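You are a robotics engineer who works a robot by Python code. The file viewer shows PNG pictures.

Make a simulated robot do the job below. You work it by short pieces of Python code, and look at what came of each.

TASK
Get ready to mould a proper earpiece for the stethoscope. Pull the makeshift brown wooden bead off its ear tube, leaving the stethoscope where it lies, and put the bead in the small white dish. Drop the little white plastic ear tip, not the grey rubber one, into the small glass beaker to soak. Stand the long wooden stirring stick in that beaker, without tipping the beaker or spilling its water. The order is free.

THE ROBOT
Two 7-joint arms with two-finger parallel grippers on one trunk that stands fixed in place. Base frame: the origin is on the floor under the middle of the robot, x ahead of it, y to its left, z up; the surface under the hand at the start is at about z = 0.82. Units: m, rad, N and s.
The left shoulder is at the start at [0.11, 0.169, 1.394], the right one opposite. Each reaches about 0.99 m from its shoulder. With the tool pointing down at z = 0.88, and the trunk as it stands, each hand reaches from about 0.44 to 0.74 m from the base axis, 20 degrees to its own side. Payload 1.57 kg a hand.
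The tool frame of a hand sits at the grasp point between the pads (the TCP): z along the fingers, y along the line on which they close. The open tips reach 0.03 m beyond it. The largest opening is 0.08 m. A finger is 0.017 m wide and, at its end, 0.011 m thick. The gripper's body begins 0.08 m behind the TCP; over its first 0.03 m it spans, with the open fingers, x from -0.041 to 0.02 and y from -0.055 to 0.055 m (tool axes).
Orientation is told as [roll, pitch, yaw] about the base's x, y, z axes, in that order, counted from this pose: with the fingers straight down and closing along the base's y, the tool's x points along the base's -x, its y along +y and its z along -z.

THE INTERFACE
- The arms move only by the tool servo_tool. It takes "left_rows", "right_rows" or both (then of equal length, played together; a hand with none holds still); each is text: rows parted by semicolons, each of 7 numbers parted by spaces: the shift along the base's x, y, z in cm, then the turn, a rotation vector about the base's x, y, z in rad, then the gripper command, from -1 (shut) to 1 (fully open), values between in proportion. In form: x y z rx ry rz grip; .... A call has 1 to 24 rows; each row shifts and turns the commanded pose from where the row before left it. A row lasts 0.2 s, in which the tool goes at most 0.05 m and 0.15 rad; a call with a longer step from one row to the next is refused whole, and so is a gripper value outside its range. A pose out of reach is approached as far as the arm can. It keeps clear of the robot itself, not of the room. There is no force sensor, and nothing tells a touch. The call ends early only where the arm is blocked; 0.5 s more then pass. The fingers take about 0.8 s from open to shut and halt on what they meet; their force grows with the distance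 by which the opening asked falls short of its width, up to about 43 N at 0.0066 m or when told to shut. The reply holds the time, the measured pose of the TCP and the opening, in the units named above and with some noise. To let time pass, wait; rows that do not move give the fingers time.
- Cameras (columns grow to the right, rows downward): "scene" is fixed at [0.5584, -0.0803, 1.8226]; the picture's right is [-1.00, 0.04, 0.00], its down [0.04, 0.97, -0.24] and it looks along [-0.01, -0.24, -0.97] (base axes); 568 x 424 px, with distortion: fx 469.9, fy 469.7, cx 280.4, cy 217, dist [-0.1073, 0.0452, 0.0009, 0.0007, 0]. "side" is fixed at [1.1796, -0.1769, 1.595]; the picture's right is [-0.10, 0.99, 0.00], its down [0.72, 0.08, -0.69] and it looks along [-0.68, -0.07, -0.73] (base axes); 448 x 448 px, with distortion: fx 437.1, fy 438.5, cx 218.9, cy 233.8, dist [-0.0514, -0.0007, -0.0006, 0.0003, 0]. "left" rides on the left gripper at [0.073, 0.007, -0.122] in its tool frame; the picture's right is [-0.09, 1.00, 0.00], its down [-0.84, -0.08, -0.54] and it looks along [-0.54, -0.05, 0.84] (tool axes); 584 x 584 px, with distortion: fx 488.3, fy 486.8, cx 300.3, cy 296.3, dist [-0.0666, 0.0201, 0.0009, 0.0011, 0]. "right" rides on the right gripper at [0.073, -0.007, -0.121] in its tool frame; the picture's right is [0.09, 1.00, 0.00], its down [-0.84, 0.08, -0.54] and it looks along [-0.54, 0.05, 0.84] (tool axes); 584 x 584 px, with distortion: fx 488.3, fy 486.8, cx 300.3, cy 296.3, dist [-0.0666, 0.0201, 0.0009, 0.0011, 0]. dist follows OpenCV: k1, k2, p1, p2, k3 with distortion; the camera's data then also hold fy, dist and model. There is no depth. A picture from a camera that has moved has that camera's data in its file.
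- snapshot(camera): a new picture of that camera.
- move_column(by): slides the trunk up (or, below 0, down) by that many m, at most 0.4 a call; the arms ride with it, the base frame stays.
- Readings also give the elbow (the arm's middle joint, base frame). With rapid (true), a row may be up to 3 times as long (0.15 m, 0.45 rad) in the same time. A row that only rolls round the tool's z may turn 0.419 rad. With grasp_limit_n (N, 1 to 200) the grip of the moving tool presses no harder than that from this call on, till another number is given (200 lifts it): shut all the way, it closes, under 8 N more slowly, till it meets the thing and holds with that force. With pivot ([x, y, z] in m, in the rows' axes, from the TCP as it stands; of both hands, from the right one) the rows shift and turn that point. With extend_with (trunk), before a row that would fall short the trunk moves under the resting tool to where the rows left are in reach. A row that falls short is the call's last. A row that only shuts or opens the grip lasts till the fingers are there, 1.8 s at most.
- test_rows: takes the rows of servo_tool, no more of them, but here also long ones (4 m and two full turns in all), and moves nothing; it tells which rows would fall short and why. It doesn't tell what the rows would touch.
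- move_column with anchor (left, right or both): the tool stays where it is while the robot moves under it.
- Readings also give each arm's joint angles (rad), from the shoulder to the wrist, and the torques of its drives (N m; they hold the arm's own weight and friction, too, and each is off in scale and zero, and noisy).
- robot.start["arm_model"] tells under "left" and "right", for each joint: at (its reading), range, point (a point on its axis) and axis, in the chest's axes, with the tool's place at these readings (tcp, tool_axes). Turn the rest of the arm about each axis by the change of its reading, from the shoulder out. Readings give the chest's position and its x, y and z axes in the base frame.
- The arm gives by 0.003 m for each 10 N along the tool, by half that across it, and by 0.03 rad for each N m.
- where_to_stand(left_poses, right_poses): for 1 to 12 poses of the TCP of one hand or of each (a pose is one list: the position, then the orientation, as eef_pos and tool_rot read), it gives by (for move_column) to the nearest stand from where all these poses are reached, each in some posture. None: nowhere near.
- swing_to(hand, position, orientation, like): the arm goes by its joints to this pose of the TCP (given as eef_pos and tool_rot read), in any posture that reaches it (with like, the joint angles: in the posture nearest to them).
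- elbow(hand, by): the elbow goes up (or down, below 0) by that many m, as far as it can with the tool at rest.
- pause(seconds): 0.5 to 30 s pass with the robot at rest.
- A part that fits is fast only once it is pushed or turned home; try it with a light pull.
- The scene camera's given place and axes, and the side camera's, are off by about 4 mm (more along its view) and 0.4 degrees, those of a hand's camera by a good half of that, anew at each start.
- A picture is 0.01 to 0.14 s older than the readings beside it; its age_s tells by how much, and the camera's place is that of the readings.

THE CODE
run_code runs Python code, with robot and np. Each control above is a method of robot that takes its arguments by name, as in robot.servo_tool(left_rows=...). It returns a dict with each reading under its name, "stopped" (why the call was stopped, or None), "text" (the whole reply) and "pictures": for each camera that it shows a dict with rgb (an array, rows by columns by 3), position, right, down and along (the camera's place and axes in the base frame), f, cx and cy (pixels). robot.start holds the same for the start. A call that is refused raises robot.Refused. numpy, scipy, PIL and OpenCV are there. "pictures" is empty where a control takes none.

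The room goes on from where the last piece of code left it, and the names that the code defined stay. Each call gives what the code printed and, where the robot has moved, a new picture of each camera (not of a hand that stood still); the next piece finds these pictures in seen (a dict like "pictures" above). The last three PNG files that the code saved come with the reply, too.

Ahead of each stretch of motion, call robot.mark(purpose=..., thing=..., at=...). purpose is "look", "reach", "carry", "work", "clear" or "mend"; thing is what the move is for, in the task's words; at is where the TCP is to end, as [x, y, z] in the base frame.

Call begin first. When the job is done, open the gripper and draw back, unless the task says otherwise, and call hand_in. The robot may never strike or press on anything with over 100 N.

Request:
begin()

```text
The code runs in /workdir/runs/start0.
time_s: 0.0
left_eef_pos: [0.712, 0.0426, 1.0796]
left_tool_rot: [-0.003, 0.002, -0.001]
left_grip_width: 0.0798
left_joint angles: [0.0, 0.606, -0.138, 0.016, 0.068, -0.623, 0.286]
left_joint torques: [1.6, 14.96, -0.73, 4.86, 0.17, -0.06, -0.14]
left_elbow: [0.5227, 0.0998, 1.3301]
right_eef_pos: [0.5108, -0.4968, 1.1137]
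right_tool_rot: [0.001, 0.001, 0.001]
right_grip_width: 0.08
right_joint angles: [-0.337, 0.63, 0.637, 0.106, -0.349, -0.689, -1.093]
right_joint torques: [0.25, 6.88, -3.36, 2.92, 0.03, -0.08, 0.01]
right_elbow: [0.4161, -0.3255, 1.3347]
trunk travel left (down, up): [-0.708, 0.182]
chest position: [0.0047, 0.0001, 1.3076]
chest axes: [[1.0, 0.0, -0.0034], [0.0, 1.0, 0.0008], [0.0034, -0.0008, 1.0]]
at 0 s; pictures: scene, right, left, side
```

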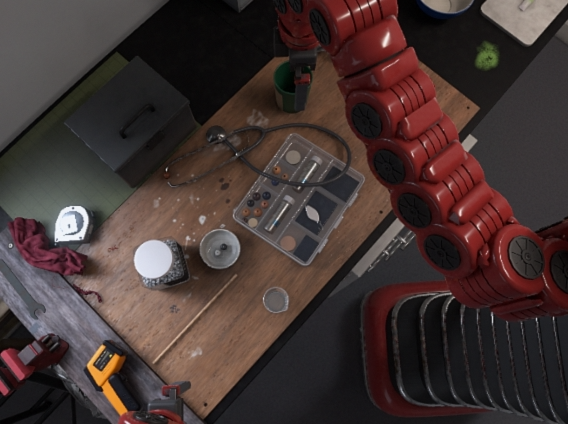

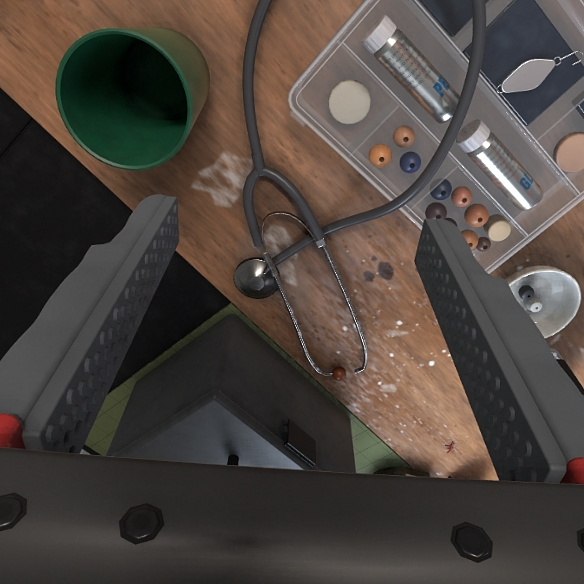

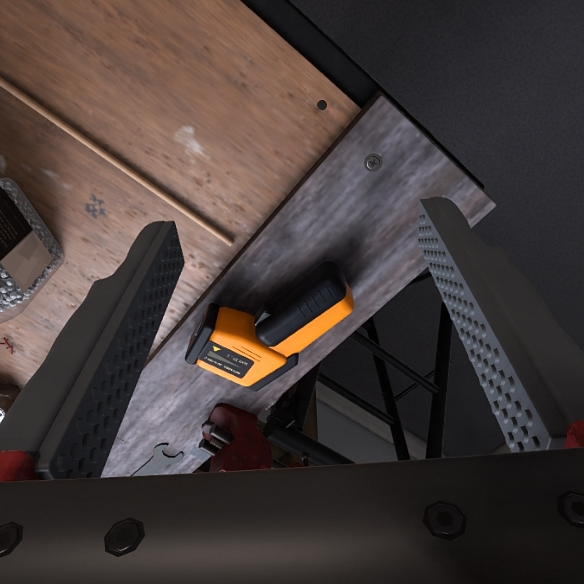

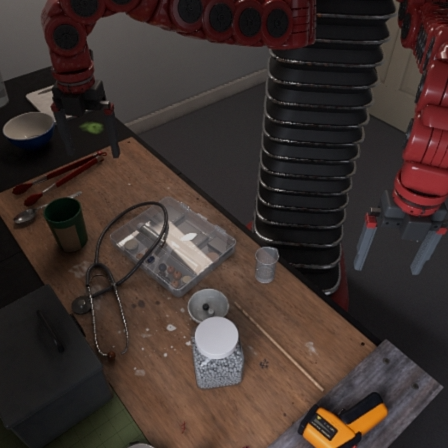

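```python
import cv2, json
from PIL import Image
S=robot.start
print(S.keys())
for k,p in S['pictures'].items():
    print(k,{a:(b if a!='rgb' else b.shape) for a,b in p.items()})
print(S['arm_model'])
def crop(p,box,scale,name):
    im=p['rgb'] if isinstance(p,dict) else p
    x0,y0,x1,y1=box
    c=cv2.resize(np.ascontiguousarray(im[y0:y1,x0:x1]),None,fx=scale,fy=scale,interpolation=cv2.INTER_CUBIC)
    Image.fromarray(c).save(name)
P=S['pictures']
crop(P['scene'],(120,100,380,380),4,'a.png')
crop(P['side'],(50,180,350,420),4,'b.png')
crop(P['right'],(220,180,584,420),3,'c.png')
```

```text
dict_keys(['stopped', 'text', 'time_s', 'left_eef_pos', 'left_tool_rot', 'left_grip_width', 'left_joint angles', 'left_joint torques', 'left_elbow', 'right_eef_pos', 'right_tool_rot', 'right_grip_width', 'right_joint angles', 'right_joint torques', 'right_elbow', 'trunk travel left (down, up)', 'chest position', 'chest axes', 'pictures', 'arm_model'])
scene {'position': array([ 0.5584, -0.0803,  1.8226]), 'right': array([-0.9992,  0.0399,  0.    ]), 'down': array([ 0.0388,  0.9704, -0.2386]), 'along': array([-0.0095, -0.2384, -0.9711]), 'f': 469.9, 'cx': 280.4, 'cy': 217.0, 'fy': 469.7, 'dist': array([-0.1073,  0.0452,  0.0009,  0.0007,  0.    ]), 'model': 'radial', 'age_s': 0.051, 'rgb': (424, 568, 3)}
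right {'position': array([ 0.4381, -0.5043,  1.236 ]), 'right': array([-0.0932,  0.9957,  0.0023]), 'down': array([0.8379, 0.0772, 0.5405]), 'along': array([ 0.538 ,  0.0522, -0.8413]), 'f': 488.3, 'cx': 300.3, 'cy': 296.3, 'fy': 486.8, 'dist': array([-0.0666,  0.0201,  0.0009,  0.0011,  0.    ]), 'model': 'radial', 'age_s': 0.038, 'rgb': (584, 584, 3)}
left {'position': array([0.6388, 0.0482, 1.2026]), 'right': array([9.220e-02, 9.957e-01, 4.000e-04]), 'down': array([ 0.8381, -0.0778,  0.5399]), 'along': array([ 0.5377, -0.0494, -0.8418]), 'f': 488.3, 'cx': 300.3, 'cy': 296.3, 'fy': 486.8, 'dist': array([-0.0666,  0.0201,  0.0009,  0.0011,  0.    ]), 'model': 'radial', 'age_s': 0.046, 'rgb': (584, 584, 3)}
side {'position': array([ 1.1796, -0.1769,  1.595 ]), 'right': array([-0.1043,  0.9945,  0.    ]), 'down': array([ 0.7228,  0.0758, -0.6869]), 'along': array([-0.6831, -0.0716, -0.7268]), 'f': 437.1, 'cx': 218.9, 'cy': 233.8, 'fy': 438.5, 'dist': array([-0.0514, -0.0007, -0.0006,  0.0003,  0.    ]), 'model': 'radial', 'age_s': 0.032, 'rgb': (448, 448, 3)}
{'left': {'at': [-0.00052, 0.60563, -0.13718, 0.01571, 0.06877, -0.62291, 0.28711], 'range': [[-2.46091, 2.46091], [-0.41888, 0.64577], [-0.62832, 0.62832], [-0.29671, 0.64577], [-2.86234, 2.86234], [-0.68068, 0.68068], [-3.00197, 3.00197]], 'point': [[0.1052, 0.1705, 0.0858], [0.1924, 0.1703, -0.0665], [0.3035, 0.1624, -0.0382], [0.5169, 0.1, 0.0218], [0.5696, 0.0844, 0.039], [0.7044, 0.0446, -0.0094], [0.7047, 0.0446, -0.0694]], 'axis': [[-0.0034, 0.0008, 1.0], [-0.0018, -3.0, 0.0024], [-0.4937, 0.0019, 1.9381], [-1.0519, -3.8502, -0.2642], [-0.9153, 0.2705, -0.2984], [-0.85, -2.8771, -0.0012], [-0.0049, 0.001, 1.0]], 'slides': [False, False, False, False, False, False, False], 'tcp': [0.7054, 0.0444, -0.2244], 'tool_axes':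 [[-1.0, 0.0002, -0.0049], [0.0002, 1.0, -0.001], [0.0049, -0.001, -1.0]]}, 'right': {'at': [-0.33702, 0.63059, 0.63635, 0.10681, -0.34837, -0.68923, -1.0931], 'range': [[-2.46091, 2.46091], [-0.41888, 0.64577], [-0.62832, 0.62832], [-0.29671, 0.64577], [-2.86234, 2.86234], [-0.68068, 0.68068], [-3.00197, 3.00197]], 'point': [[0.1052, -0.1682, 0.0861], [0.1896, -0.139, -0.0627], [0.2938, -0.1387, -0.0296], [0.4134, -0.3253, 0.0265], [0.4366, -0.3702, 0.0542], [0.5017, -0.4955, 0.0252], [0.502, -0.4955, -0.0348]], 'axis': [[0.0034, -0.0008, -1.0], [0.9918, -2.8313, 0.0057], [0.6024, 0.2072, -1.8958], [-3.0316, -2.3091, -1.2156], [0.4019, -0.7801, 0.4795], [-2.6633, -1.3808, -0.014], [0.0055, -0.0005, -1.0]], 'slides': [False, False, False, False, False, False, False], 'tcp': [0.5029, -0.4956, -0.1898], 'tool_axes': [[-1.0, -0.0006, -0.0055], [-0.0006, 1.0, -0.0005], [0.0055, -0.0005, -1.0]]}}
at 0 s; pictures: a.png, b.png, c.png
```

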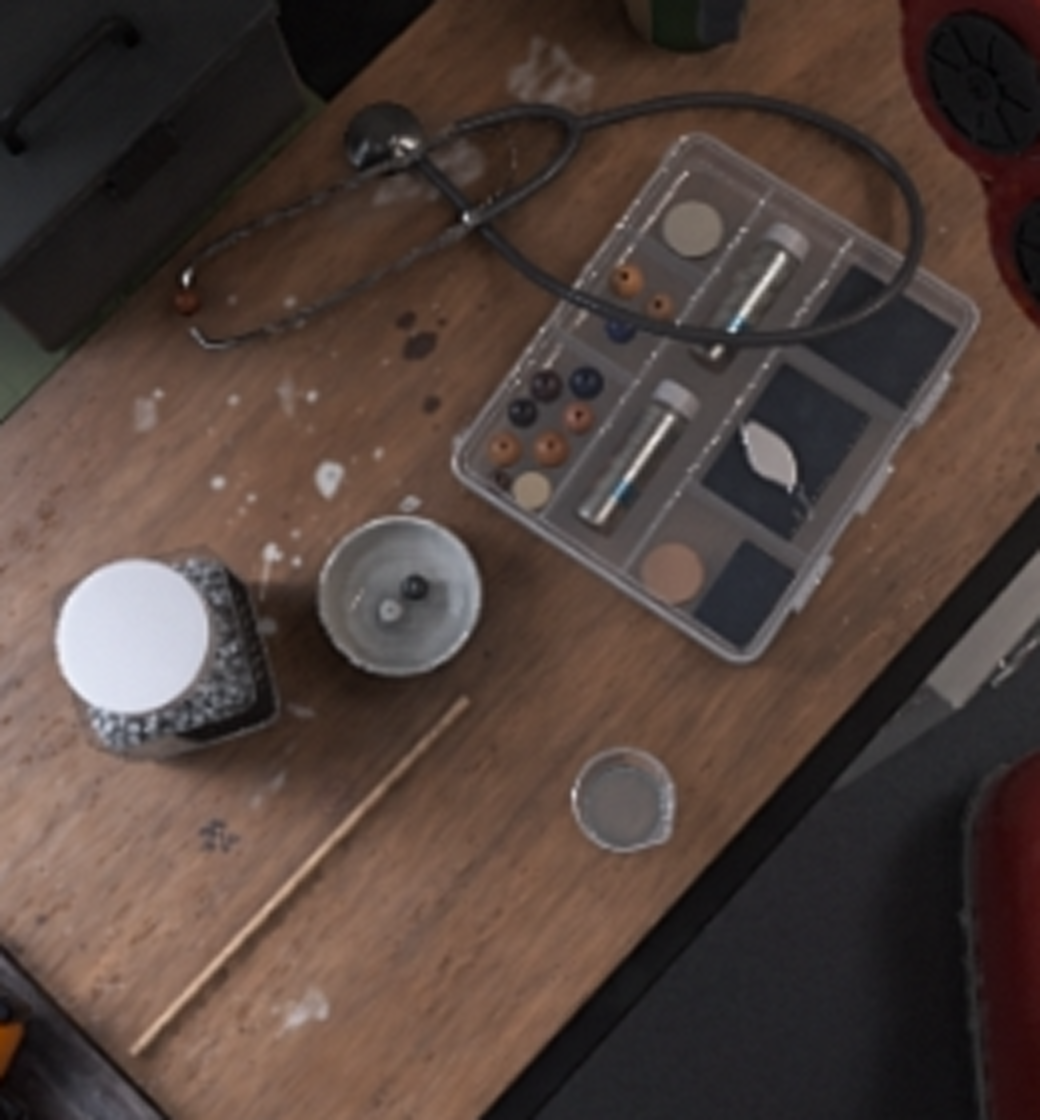

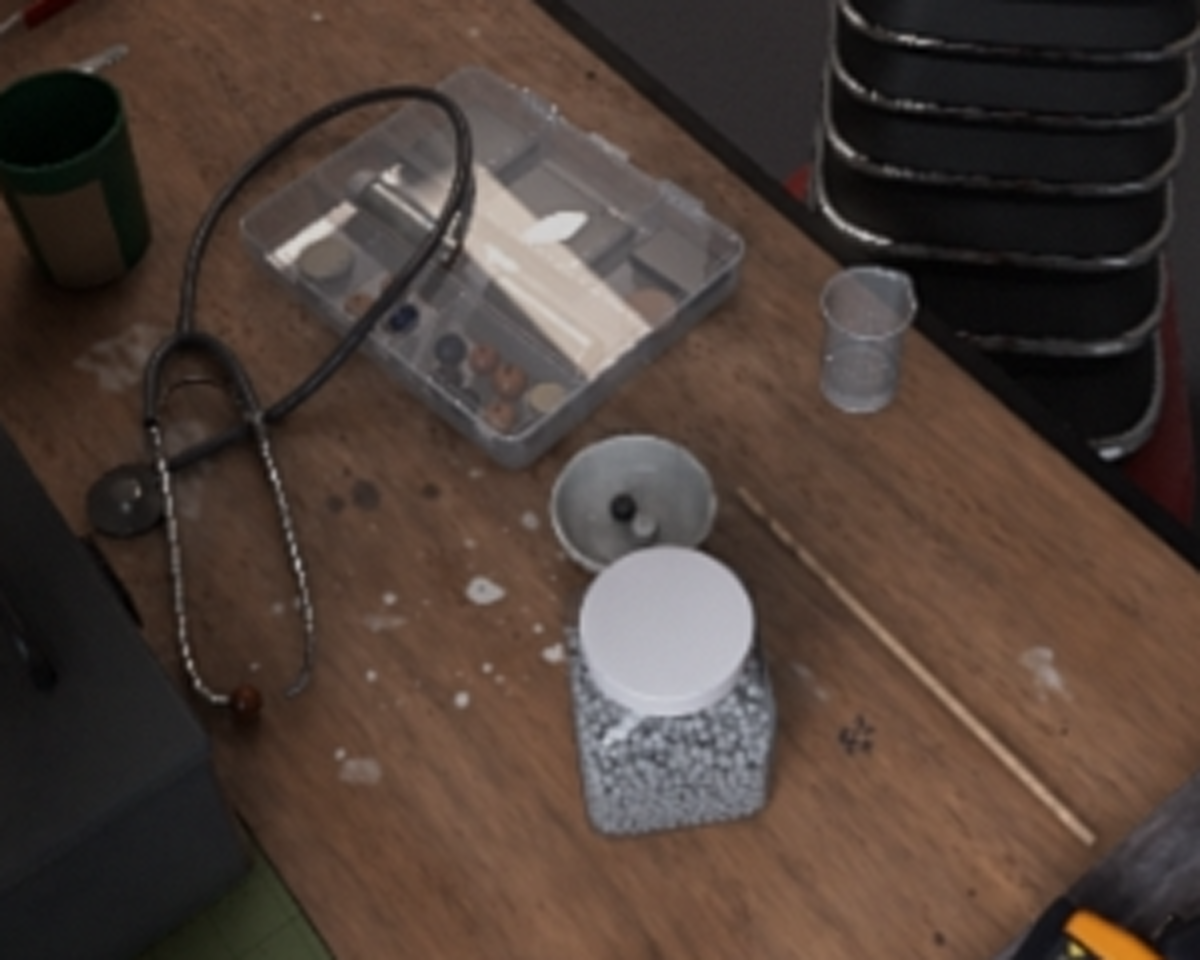

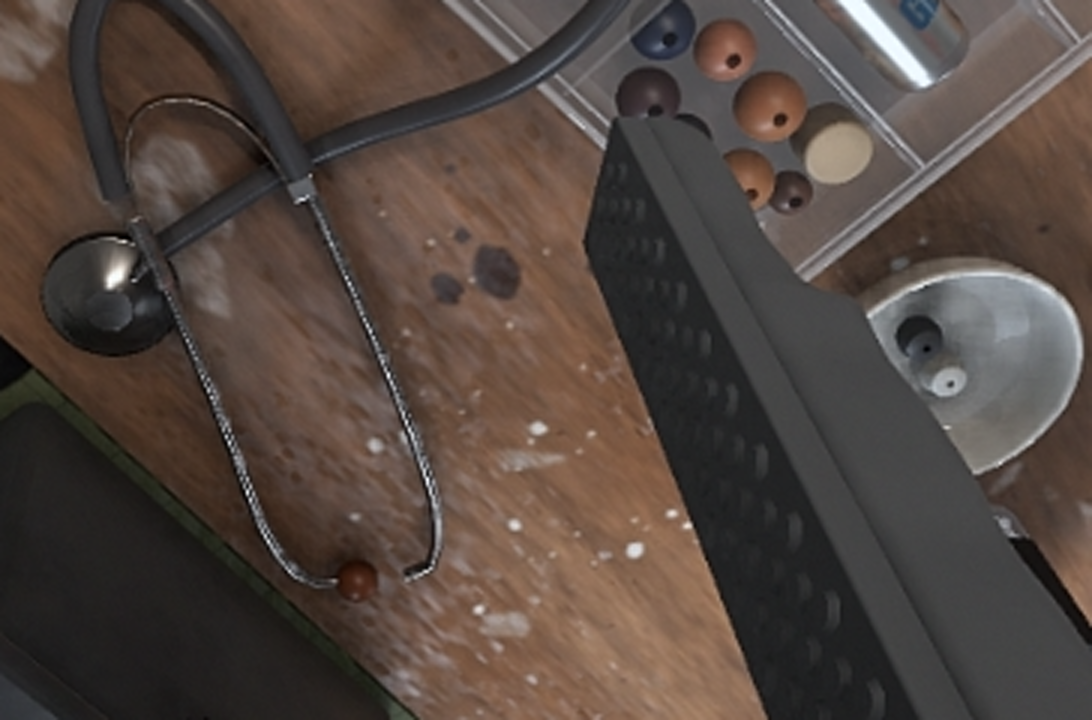

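```python
from scipy.spatial.transform import Rotation as Rot
from scipy.optimize import least_squares
np.set_printoptions(precision=4,suppress=True,linewidth=150)
def K(p): return np.array([[p['f'],0,p['cx']],[0,p.get('fy',p['f']),p['cy']],[0,0,1.]])
def Rm(p):
    R=np.array([p['right'],p['down'],p['along']],float)
    u,s,vt=np.linalg.svd(R); return u@vt
def ray(p,uv):
    n=cv2.undistortPointsIter(np.array([[uv]],float),K(p),np.array(p['dist'],float),None,None,(3,50,1e-9))[0,0]
    d=Rm(p).T@np.array([n[0],n[1],1.]); return np.array(p['position'],float),d/np.linalg.norm(d)
def onz(p,uv,z):
    o,d=ray(p,uv); return o+d*(z-o[2])/d[2]
def proj(p,X):
    X=np.atleast_2d(X).astype(float)
    c=(X-p['position'])@Rm(p).T
    uv,_=cv2.projectPoints(c,np.zeros(3),np.zeros(3),K(p),np.array(p['dist'],float))
    return uv[:,0].squeeze()
def tri(obs):
    A=np.zeros((3,3));b=np.zeros(3)
    for p,uv in obs:
        o,d=ray(p,uv);M=np.eye(3)-np.outer(d,d);A+=M;b+=M@o
    X=np.linalg.solve(A,b)
    return X,[np.round(proj(p,X)-np.array(uv),1) for p,uv in obs]
def un(box,scale,xy): return (box[0]+(xy[0]+.5)/scale-.5, box[1]+(xy[1]+.5)/scale-.5)
a=lambda x,y:(P['scene'],un((120,100),4,(x,y)))
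b=lambda x,y:(P['side'],un((50,180),4,(x,y)))
c=lambda x,y:(P['right'],un((220,180),3,(x,y)))
pts={'bead':[a(187,300),b(246,702),c(357,581)],
'free tip':[a(193,331),b(288,694),c(406,576)],
'white tip':[a(390,609),b(645,527),c(948,380)],
'grey tip':[a(416,587),b(623,507),c(924,343)],
'stickA':[a(465,701),b(740,491)],
'stickB':[a(135,1052),b(1092,840),(P['left'],(232,242))],
'dishrim':[a(400,596),b(634,508)],
'beakerrim':[a(623,799),b(866,303)],
'jarlid':[a(133,636),b(667,622)],
'spot':[a(329,478),b(484,591)],
'spot2':[a(218,483),b(461,699),c(634,550)],
'spot3':[a(311,396),b(389,598),c(538,428)],
'spot4':[a(419,345),b(365,493),c(497,272)],
'Y':[a(577,124),b(186,338),(P['right'],(260,170))],
'chest':[a(384,138),b(126,498),c(110,292)],
'ferrule':[a(468,218),b(256,417),c(302,190)],
}
for k,o in pts.items(): print(k,*tri(o))
```

```text
bead [ 0.7988 -0.4283  0.8279] [array([0.8, 1.9]), array([-1.4, -0.3]), array([-1.3,  1.5])]
free tip [ 0.7939 -0.4097  0.8291] [array([1.2, 1.8]), array([-1.9,  0.1]), array([-0.3,  1.7])]
white tip [ 0.6848 -0.2471  0.8382] [array([0.6, 1.8]), array([-0.9, -0.7]), array([-2.6,  1.6])]
grey tip [ 0.672  -0.2594  0.836 ] [array([0.2, 1.6]), array([-0.5, -0.9]), array([-2.8,  1. ])]
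stickA [ 0.6487 -0.2008  0.8233] [array([-0.1,  0.8]), array([-0.8, -0.2])]
stickB [ 0.8227 -0.0257  0.8221] [array([0.6, 0.2]), array([-1.5, -0.5]), array([2.9, 2. ])]
dishrim [ 0.68   -0.2539  0.8458] [array([-0.1,  1.2]), array([-1.2, -0.3])]
beakerrim [ 0.5661 -0.1416  0.887 ] [array([-0.1,  0.8]), array([-0.8, -0.2])]
jarlid [ 0.7972 -0.2233  0.9377] [array([-0.1,  1.1]), array([-1.1, -0.3])]
spot [ 0.7215 -0.3259  0.8211] [array([-0.,  1.]), array([-1.1, -0.3])]
spot2 [ 0.7816 -0.3256  0.8196] [array([0.7, 1.2]), array([-0.6, -0.1]), array([-1.3,  1.4])]
spot3 [ 0.7299 -0.3729  0.8192] [array([0.9, 1.4]), array([-0.8, -0.2]), array([-1.5,  1.7])]
spot4 [ 0.6688 -0.3995  0.8199] [array([1. , 1.5]), array([-0.9, -0.2]), array([-1.8,  2.1])]
Y [ 0.5771 -0.5267  0.8232] [array([0.7, 2.1]), array([-1.5, -0.5]), array([-1.4,  1.6])]
chest [ 0.6874 -0.5252  0.8213] [array([1.2, 1.5]), array([-0.9,  0. ]), array([-1.5,  2.3])]
ferrule [ 0.6377 -0.467   0.8355] [array([1.5, 2. ]), array([-1.8, -0.1]), array([-0.7,  2.8])]
at 0 s; pictures: none, as the robot has not moved
```

```python
def snap(cam,n=6):
    ps=[robot.snapshot(camera=cam)['pictures'][cam] for _ in range(n)]
    q=dict(ps[0]); q['rgb']=np.clip(np.mean([p['rgb'].astype(float) for p in ps],0)+.5,0,255).astype(np.uint8)
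    for k in ('position','right','down','along'): q[k]=np.mean([p[k] for p in ps],0)
    return q
P0={k:snap(k,6) for k in ('scene','side','right','left')}
def gam(p,g=0.7): return (255*(p['rgb']/255.)**g).astype(np.uint8)
crop(gam(P0['scene']),(40,30,300,260),4,'a.png')
crop(gam(P0['side']),(0,230,220,448),5,'b.png')
crop(gam(P0['right']),(290,320,390,400),10,'c.png')
print(P0['right']['position'],P0['left']['position'])
```

```text
[ 0.4381 -0.5043  1.236 ] [0.6388 0.0482 1.2026]
at 0 s; pictures: a.png, b.png, c.png
```

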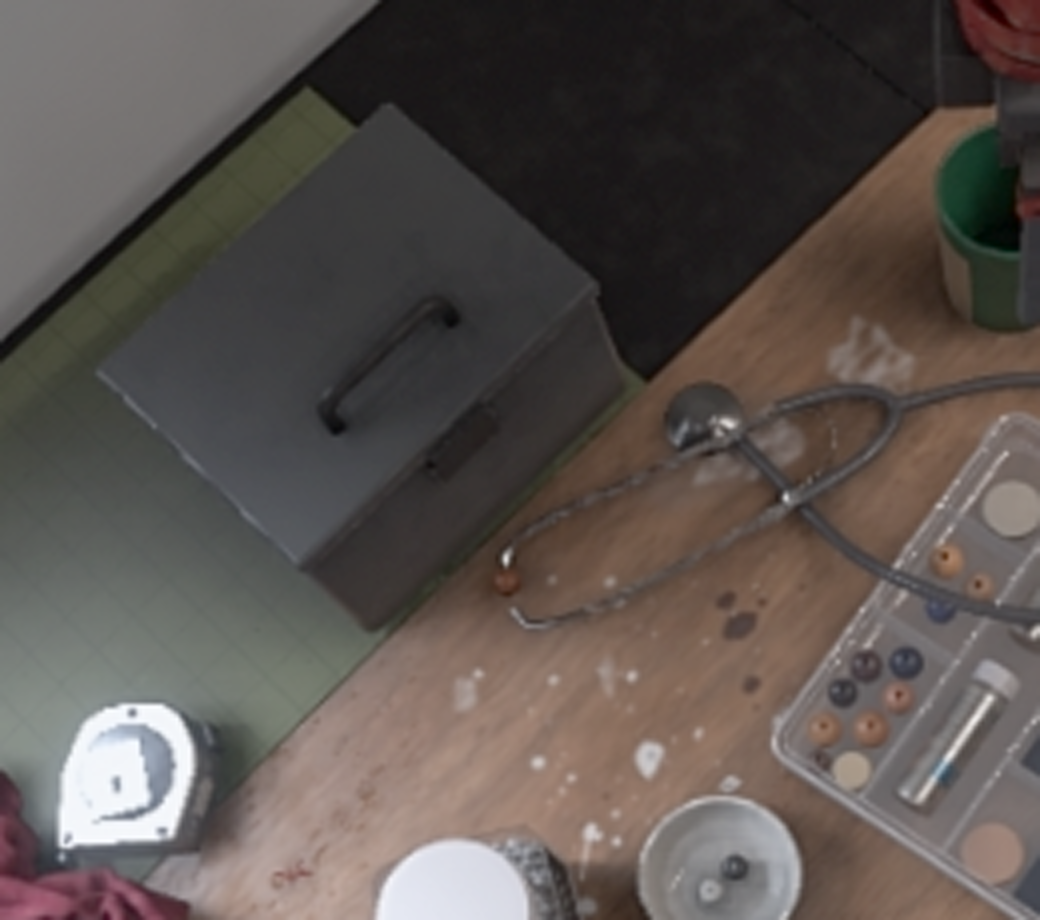

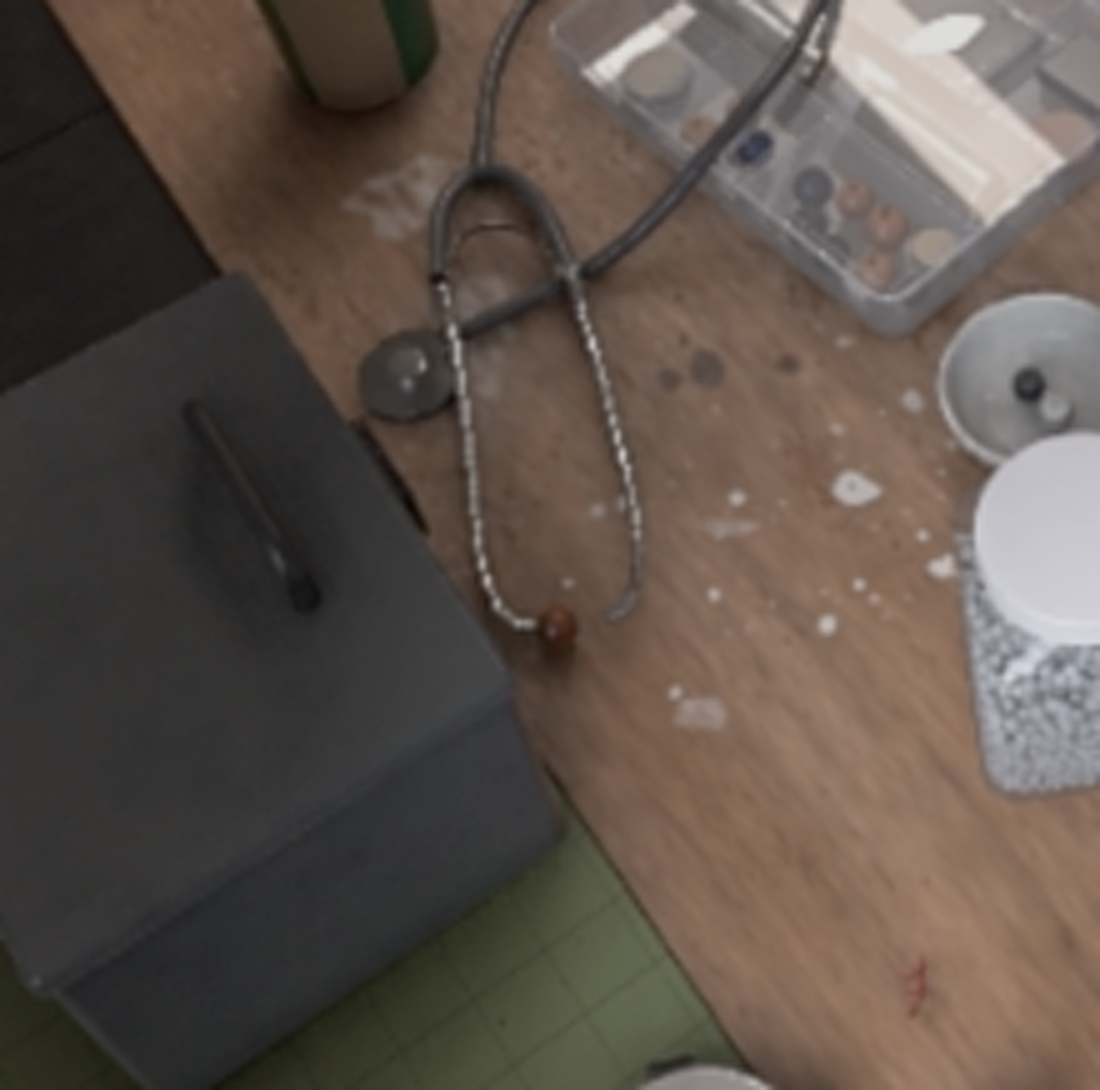

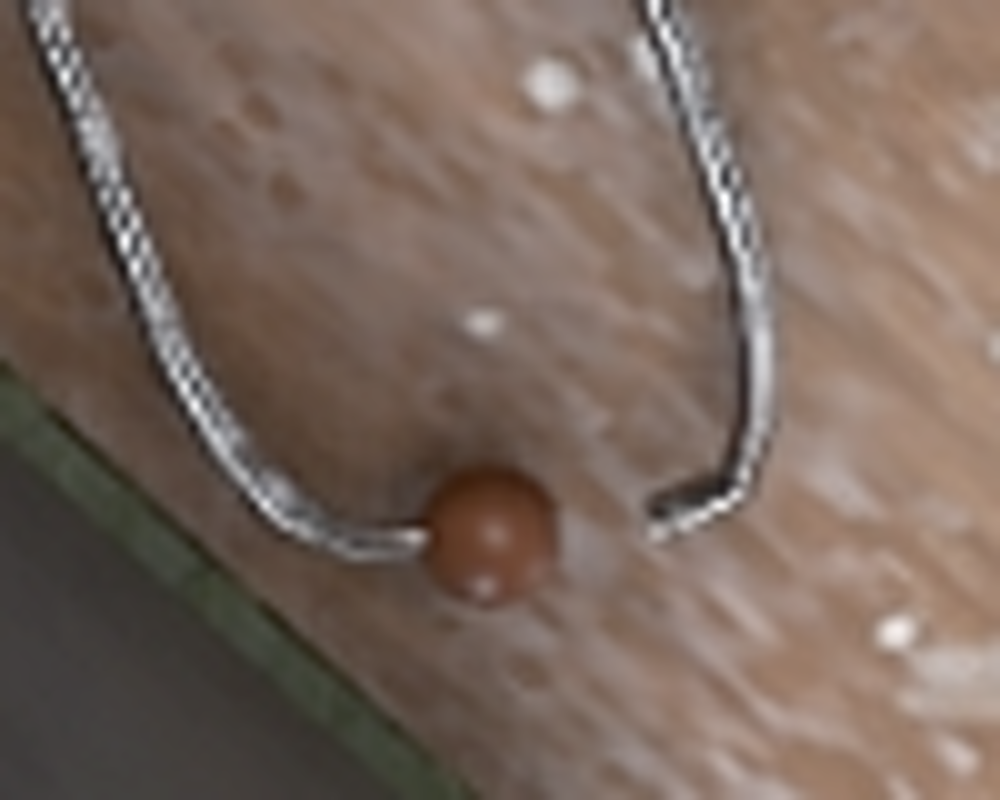

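```python
a2=lambda x,y:(P['scene'],un((40,30),4,(x,y)))
b2=lambda x,y:(P['side'],un((0,230),5,(x,y)))
c2=lambda x,y:(P['right'],un((290,320),10,(x,y)))
crop(gam(P0['scene']),(100,240,320,424),5,'a.png')
crop(gam(P0['side']),(180,230,400,420),5,'b.png')
crop(gam(P0['left']),(0,50,400,380),3,'c.png')
for k,o in {'boxtop near':[a2(299,567),b2(513,690)],'boxtop far':[a2(598,287),b2(240,270)],'boxtop back':[a2(97,374),b2(30,985)],'boxbot':[a2(372,632),b2(563,830)],'handle':[a2(335,425),b2(305,600)]}.items(): print(k,*tri(o))
```

```text
boxtop near [ 0.8785 -0.4003  0.9428] [array([0. , 1.7]), array([-2. , -0.6])]
boxtop far [ 0.7285 -0.5471  0.9458] [array([0.1, 1. ]), array([-1.1, -0.4])]
boxtop back [ 0.9895 -0.5114  0.9495] [array([0.1, 0.6]), array([-0.8, -0.2])]
boxbot [ 0.8768 -0.404   0.8276] [array([0. , 0.7]), array([-0.8, -0.2])]
handle [ 0.8603 -0.4729  0.9528] [array([0.1, 1.2]), array([-1.5, -0.5])]
at 0 s; pictures: a.png, b.png, c.png
```

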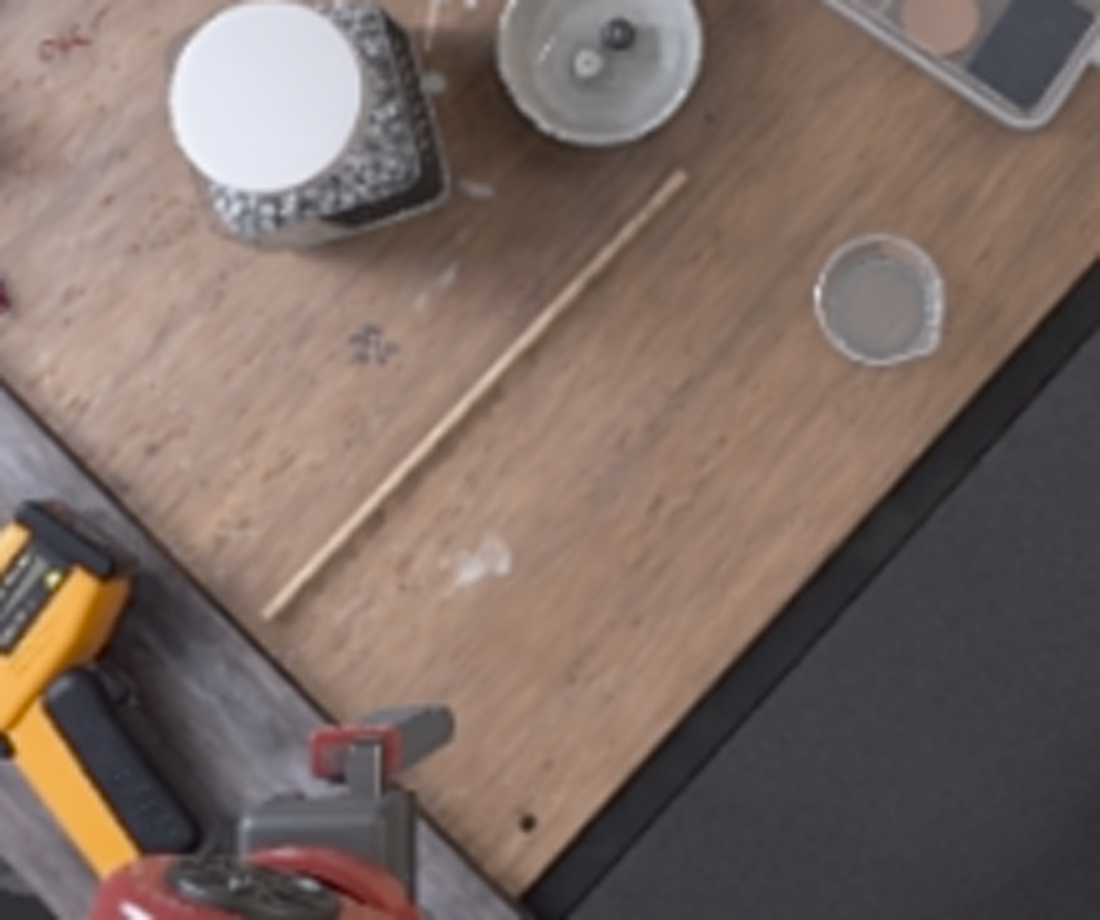

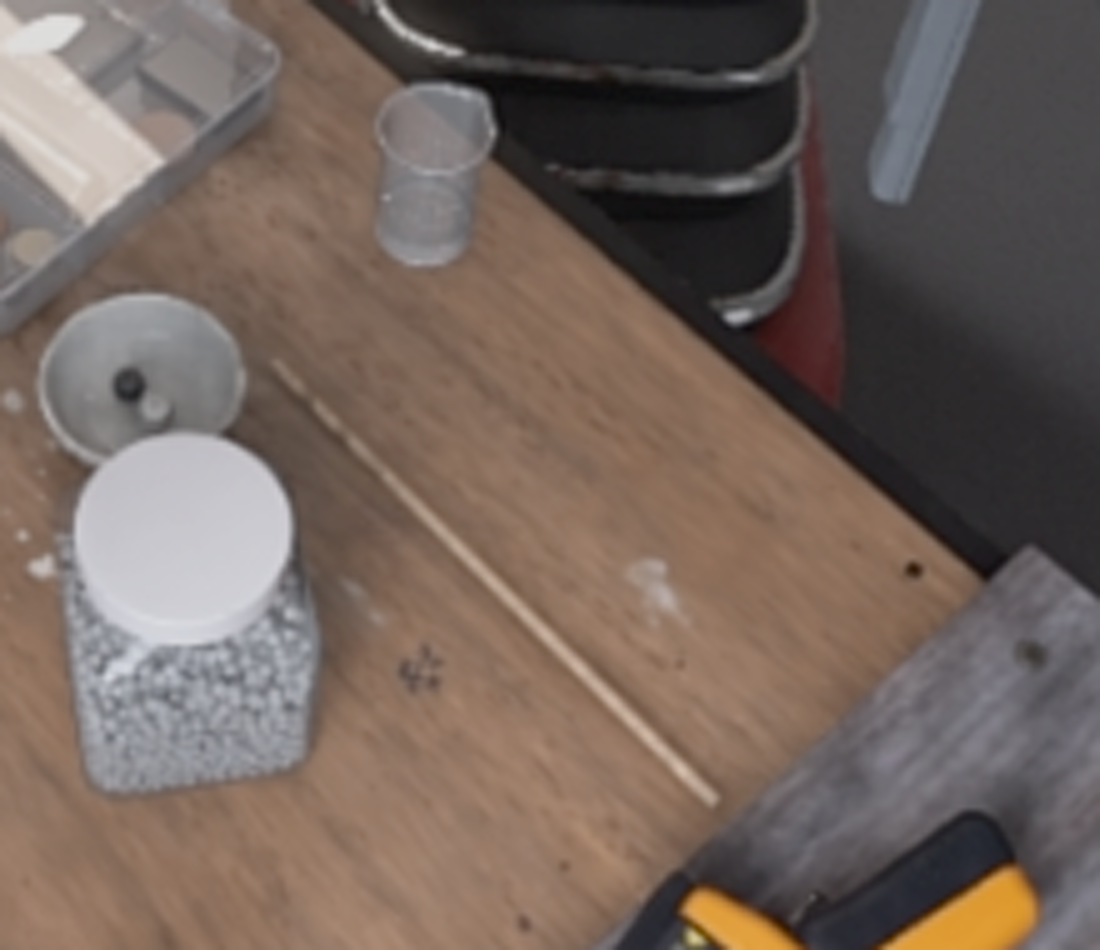

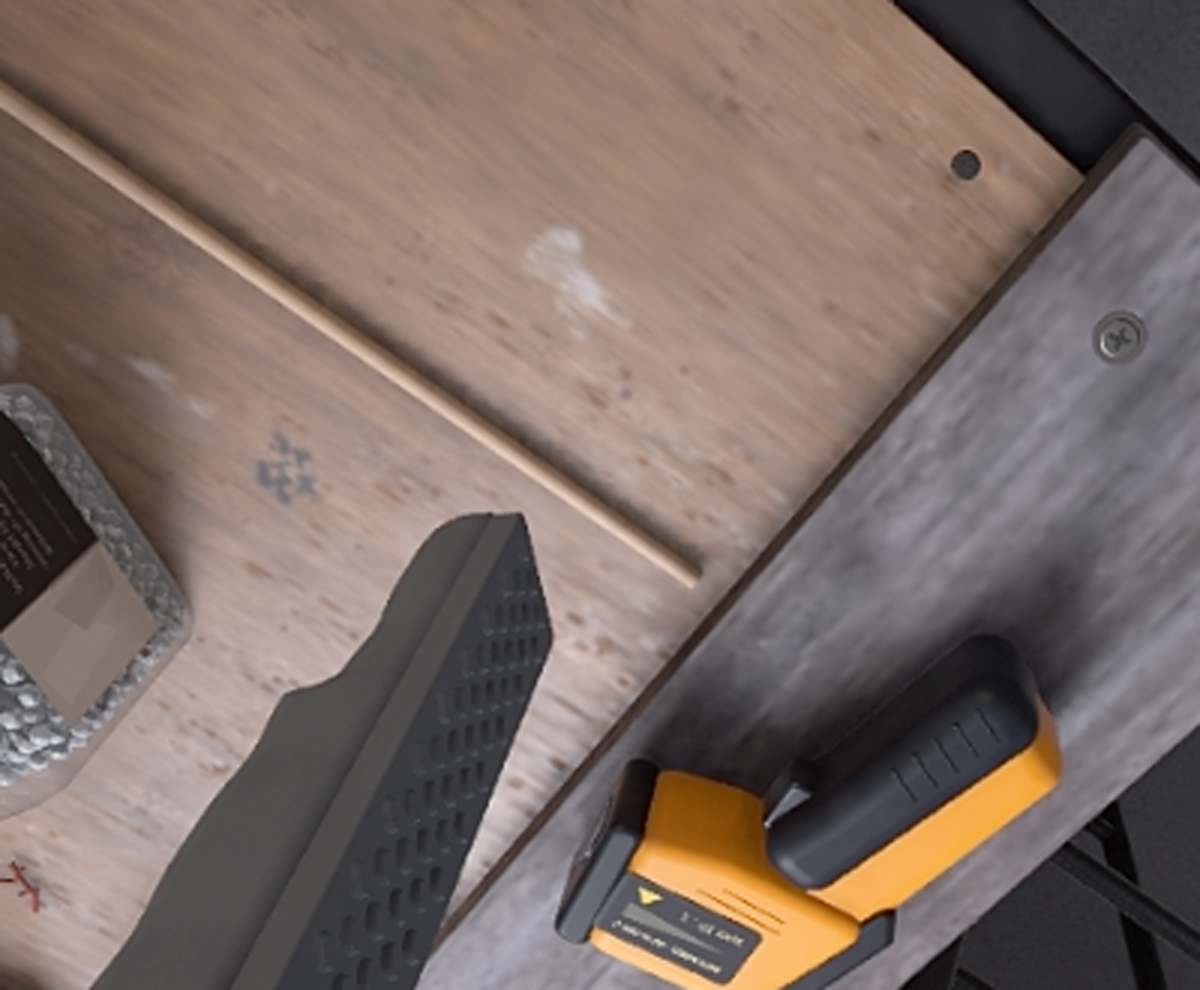

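```python
for k in P0: P0[k]['cam']=k; P[k]['cam']=k
a3=lambda x,y:(P['scene'],un((100,240),5,(x,y)))
b3=lambda x,y:(P['side'],un((180,230),5,(x,y)))
l3=lambda x,y:(P['left'],un((0,50),3,(x,y)))
OBS={ # name:(on table?,obs)
'hole':(1,[a3(527,822),b3(913,570),l3(965,164)]),
'screw':(0,[b3(1031,653),l3(1119,337)]),
'stickB':(0,[a3(268,615),b3(716,803),l3(698,580)]),
'stickA':(0,[a3(684,175),b3(274,362)]),
'grey':(1,[a3(371,346),b3(422,670),l3(286,470)]),
'smear':(1,[a3(495,555),b3(649,572),l3(562,243)]),
'red':(1,[a3(66,44),b2(918,987),l3(20,882),(P['right'],(450,447))]),
's2':(1,[a2(538,763),b2(827,624),c(634,550)]),
's3':(1,[a2(632,676),b2(737,497),c(538,428)]),
's4':(1,[a2(740,624),b2(706,368),c(497,272)]),
's5':(1,[a2(726,600),b2(668,380),c(446,288)]),
's6':(1,[a2(553,680),b2(714,595),c(514,525)]),
's7':(1,[a2(479,674),b2(675,692),c2(895,632)]),
's8':(1,[a2(610,581),b2(598,511),c2(551,84)]),
's9':(1,[a2(552,580),b2(568,583),c2(483,322)]),
's10':(1,[a2(650,758),b2(854,489)]),
's11':(1,[a2(751,685),b2(788,364)]),
's12':(1,[a3(708,118),]),
'bead':(0,[a2(507,580),b2(558,626),c2(490,536)]),
'white':(0,[a3(587,63),b3(155,409)]),
'greytip':(0,[a3(619,34),b3(129,384)]),
}
del OBS['s12']
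CAMS=['scene','side','left','right']
CAL={k:np.zeros(6) for k in CAMS}
def corr(p,x=None):
    x=CAL[p['cam']] if x is None else x
    R=Rm(p); q=dict(p)
    q['position']=np.array(p['position'])+R.T@x[:3]
    R2=Rot.from_rotvec(x[3:]).as_matrix().T@R
    q['right'],q['down'],q['along']=R2
    return q
def bundle(OBS,verbose=True):
    global ZT
    names=list(OBS); X0=np.array([tri([(corr(p),uv) for p,uv in OBS[n][1]])[0] for n in names])
    def f(v):
        cal={k:v[6*i:6*i+6] for i,k in enumerate(CAMS)}; zt=v[24]; X=v[25:].reshape(-1,3); r=[]
        for k in CAMS:
            s=1 if k in('scene','side') else .55
            r+=list(cal[k][:3]/(s*np.array([.003,.003,.005])))+list(cal[k][3:]/(s*0.005))
        r.append((zt-.82)/.005)
        for n,x in zip(names,X):
            t,o=OBS[n]
            if t: r.append((x[2]-zt)/.0003)
            for p,uv in o: r+=list((proj(corr(p,cal[p['cam']]),x)-uv)/(.35 if p['cam'] in('scene','side') else .8))
        return np.array(r)
    v0=np.r_[np.concatenate([CAL[k] for k in CAMS]),.82,X0.ravel()]
    s=least_squares(f,v0,loss='soft_l1',x_scale=.001)
    for i,k in enumerate(CAMS): CAL[k]=s.x[6*i:6*i+6]
    ZT=s.x[24]; X=dict(zip(names,s.x[25:].reshape(-1,3)))
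    if verbose:
        print('ZT',ZT,'cost',s.cost); 
        for k in CAMS: print(k,CAL[k])
        for n in names: print(n,X[n],[list(np.round(proj(corr(p),X[n])-uv,1)) for p,uv in OBS[n][1]])
    return X
X=bundle(OBS)
def T(*o): return tri([(corr(p),uv) for p,uv in o])
def Z(o,z): return onz(corr(o[0]),o[1],z)
```

```text
ZT 0.8227659821553025 cost 15.005414826470517
scene [ 0.0007  0.0001  0.001  -0.002   0.0046  0.0042]
side [-0.0007 -0.0018 -0.0003  0.0052 -0.001   0.0014]
left [ 0.0005  0.0002  0.0018  0.0007  0.0036 -0.0006]
right [-0.0002 -0.0001  0.0003  0.0004 -0.0006 -0.0004]
hole [0.7139 0.059  0.8228] [[np.float64(-0.1), np.float64(-0.4)], [np.float64(0.1), np.float64(-0.1)], [np.float64(0.4), np.float64(-0.1)]]
screw [0.7559 0.0942 0.8397] [[np.float64(-0.2), np.float64(-0.0)], [np.float64(0.4), np.float64(0.1)]]
stickB [ 0.8198 -0.0252  0.8253] [[np.float64(-0.3), np.float64(0.3)], [np.float64(-0.1), np.float64(-0.0)], [np.float64(-0.5), np.float64(-0.5)]]
stickA [ 0.6422 -0.2015  0.8259] [[np.float64(0.0), np.float64(-0.2)], [np.float64(0.2), np.float64(0.0)]]
grey [ 0.7765 -0.1343  0.8228] [[np.float64(0.0), np.float64(0.1)], [np.float64(-0.0), np.float64(0.2)], [np.float64(-0.2), np.float64(-0.3)]]
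smear [ 0.7246 -0.0459  0.8227] [[np.float64(0.2), np.float64(0.5)], [np.float64(0.1), np.float64(-0.1)], [np.float64(-1.3), np.float64(1.5)]]
red [ 0.9106 -0.2694  0.8229] [[np.float64(0.4), np.float64(-0.1)], [np.float64(-0.0), np.float64(0.2)], [np.float64(1.7), np.float64(0.0)], [np.float64(-0.5), np.float64(-0.6)]]
s2 [ 0.7766 -0.3265  0.8227] [[np.float64(0.0), np.float64(-0.2)], [np.float64(0.0), np.float64(0.0)], [np.float64(0.2), np.float64(0.2)]]
s3 [ 0.7246 -0.3735  0.8228] [[np.float64(0.0), np.float64(-0.1)], [np.float64(0.0), np.float64(0.1)], [np.float64(0.1), np.float64(-0.1)]]
s4 [ 0.6642 -0.4002  0.8228] [[np.float64(0.0), np.float64(0.2)], [np.float64(0.0), np.float64(0.1)], [np.float64(-0.6), np.float64(-0.2)]]
s5 [ 0.6718 -0.4151  0.8228] [[np.float64(0.0), np.float64(0.0)], [np.float64(-0.0), np.float64(0.0)], [np.float64(0.0), np.float64(-0.1)]]
s6 [ 0.7688 -0.3732  0.8227] [[np.float64(-0.0), np.float64(-0.1)], [np.float64(-0.0), np.float64(-0.1)], [np.float64(0.2), np.float64(0.2)]]
s7 [ 0.8107 -0.3789  0.8227] [[np.float64(-0.1), np.float64(-0.1)], [np.float64(0.1), np.float64(-0.1)], [np.float64(0.1), np.float64(0.1)]]
s8 [ 0.737  -0.429   0.8228] [[np.float64(0.0), np.float64(0.2)], [np.float64(-0.3), np.float64(-0.0)], [np.float64(0.2), np.float64(-0.1)]]
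s9 [ 0.77   -0.4319  0.8227] [[np.float64(-0.0), np.float64(-0.1)], [np.float64(0.1), np.float64(-0.1)], [np.float64(0.0), np.float64(0.2)]]
s10 [ 0.7153 -0.3266  0.8227] [[np.float64(-0.2), np.float64(-0.2)], [np.float64(0.2), np.float64(-0.2)]]
s11 [ 0.6585 -0.3655  0.8228] [[np.float64(0.1), np.float64(-0.2)], [np.float64(0.1), np.float64(0.1)]]
bead [ 0.7932 -0.4287  0.8312] [[np.float64(0.1), np.float64(0.5)], [np.float64(-0.3), np.float64(-0.0)], [np.float64(-0.1), np.float64(0.2)]]
white [ 0.6809 -0.2482  0.8411] [[np.float64(-0.0), np.float64(0.0)], [np.float64(-0.0), np.float64(-0.0)]]
greytip [ 0.6675 -0.2607  0.8376] [[np.float64(-0.0), np.float64(0.0)], [np.float64(-0.0), np.float64(-0.0)]]
at 0 s; pictures: none, as the robot has not moved
```

```python
def multi(items,name):
    ims=[]
    for im,box,sc in items:
        x0,y0,x1,y1=box
        ims.append(cv2.resize(np.ascontiguousarray(im[y0:y1,x0:x1]),None,fx=sc,fy=sc,interpolation=cv2.INTER_CUBIC))
    H=max(i.shape[0] for i in ims)
    Image.fromarray(np.hstack([np.pad(i,((0,H-i.shape[0]),(0,0),(0,0))) for i in ims])).save(name)
multi([(P0['scene']['rgb'],(195,224,245,274),10),(P0['side']['rgb'],(183,282,233,332),10),(P0['right']['rgb'],(504,255,584,345),6)],'a.png')
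multi([(gam(P0['scene']),(255,280,295,320),14),(gam(P0['side']),(246,240,286,290),14)],'b.png')
crop(gam(P0['right']),(220,150,400,400),5,'c.png')
```

```text
at 0 s; pictures: a.png, b.png, c.png
```

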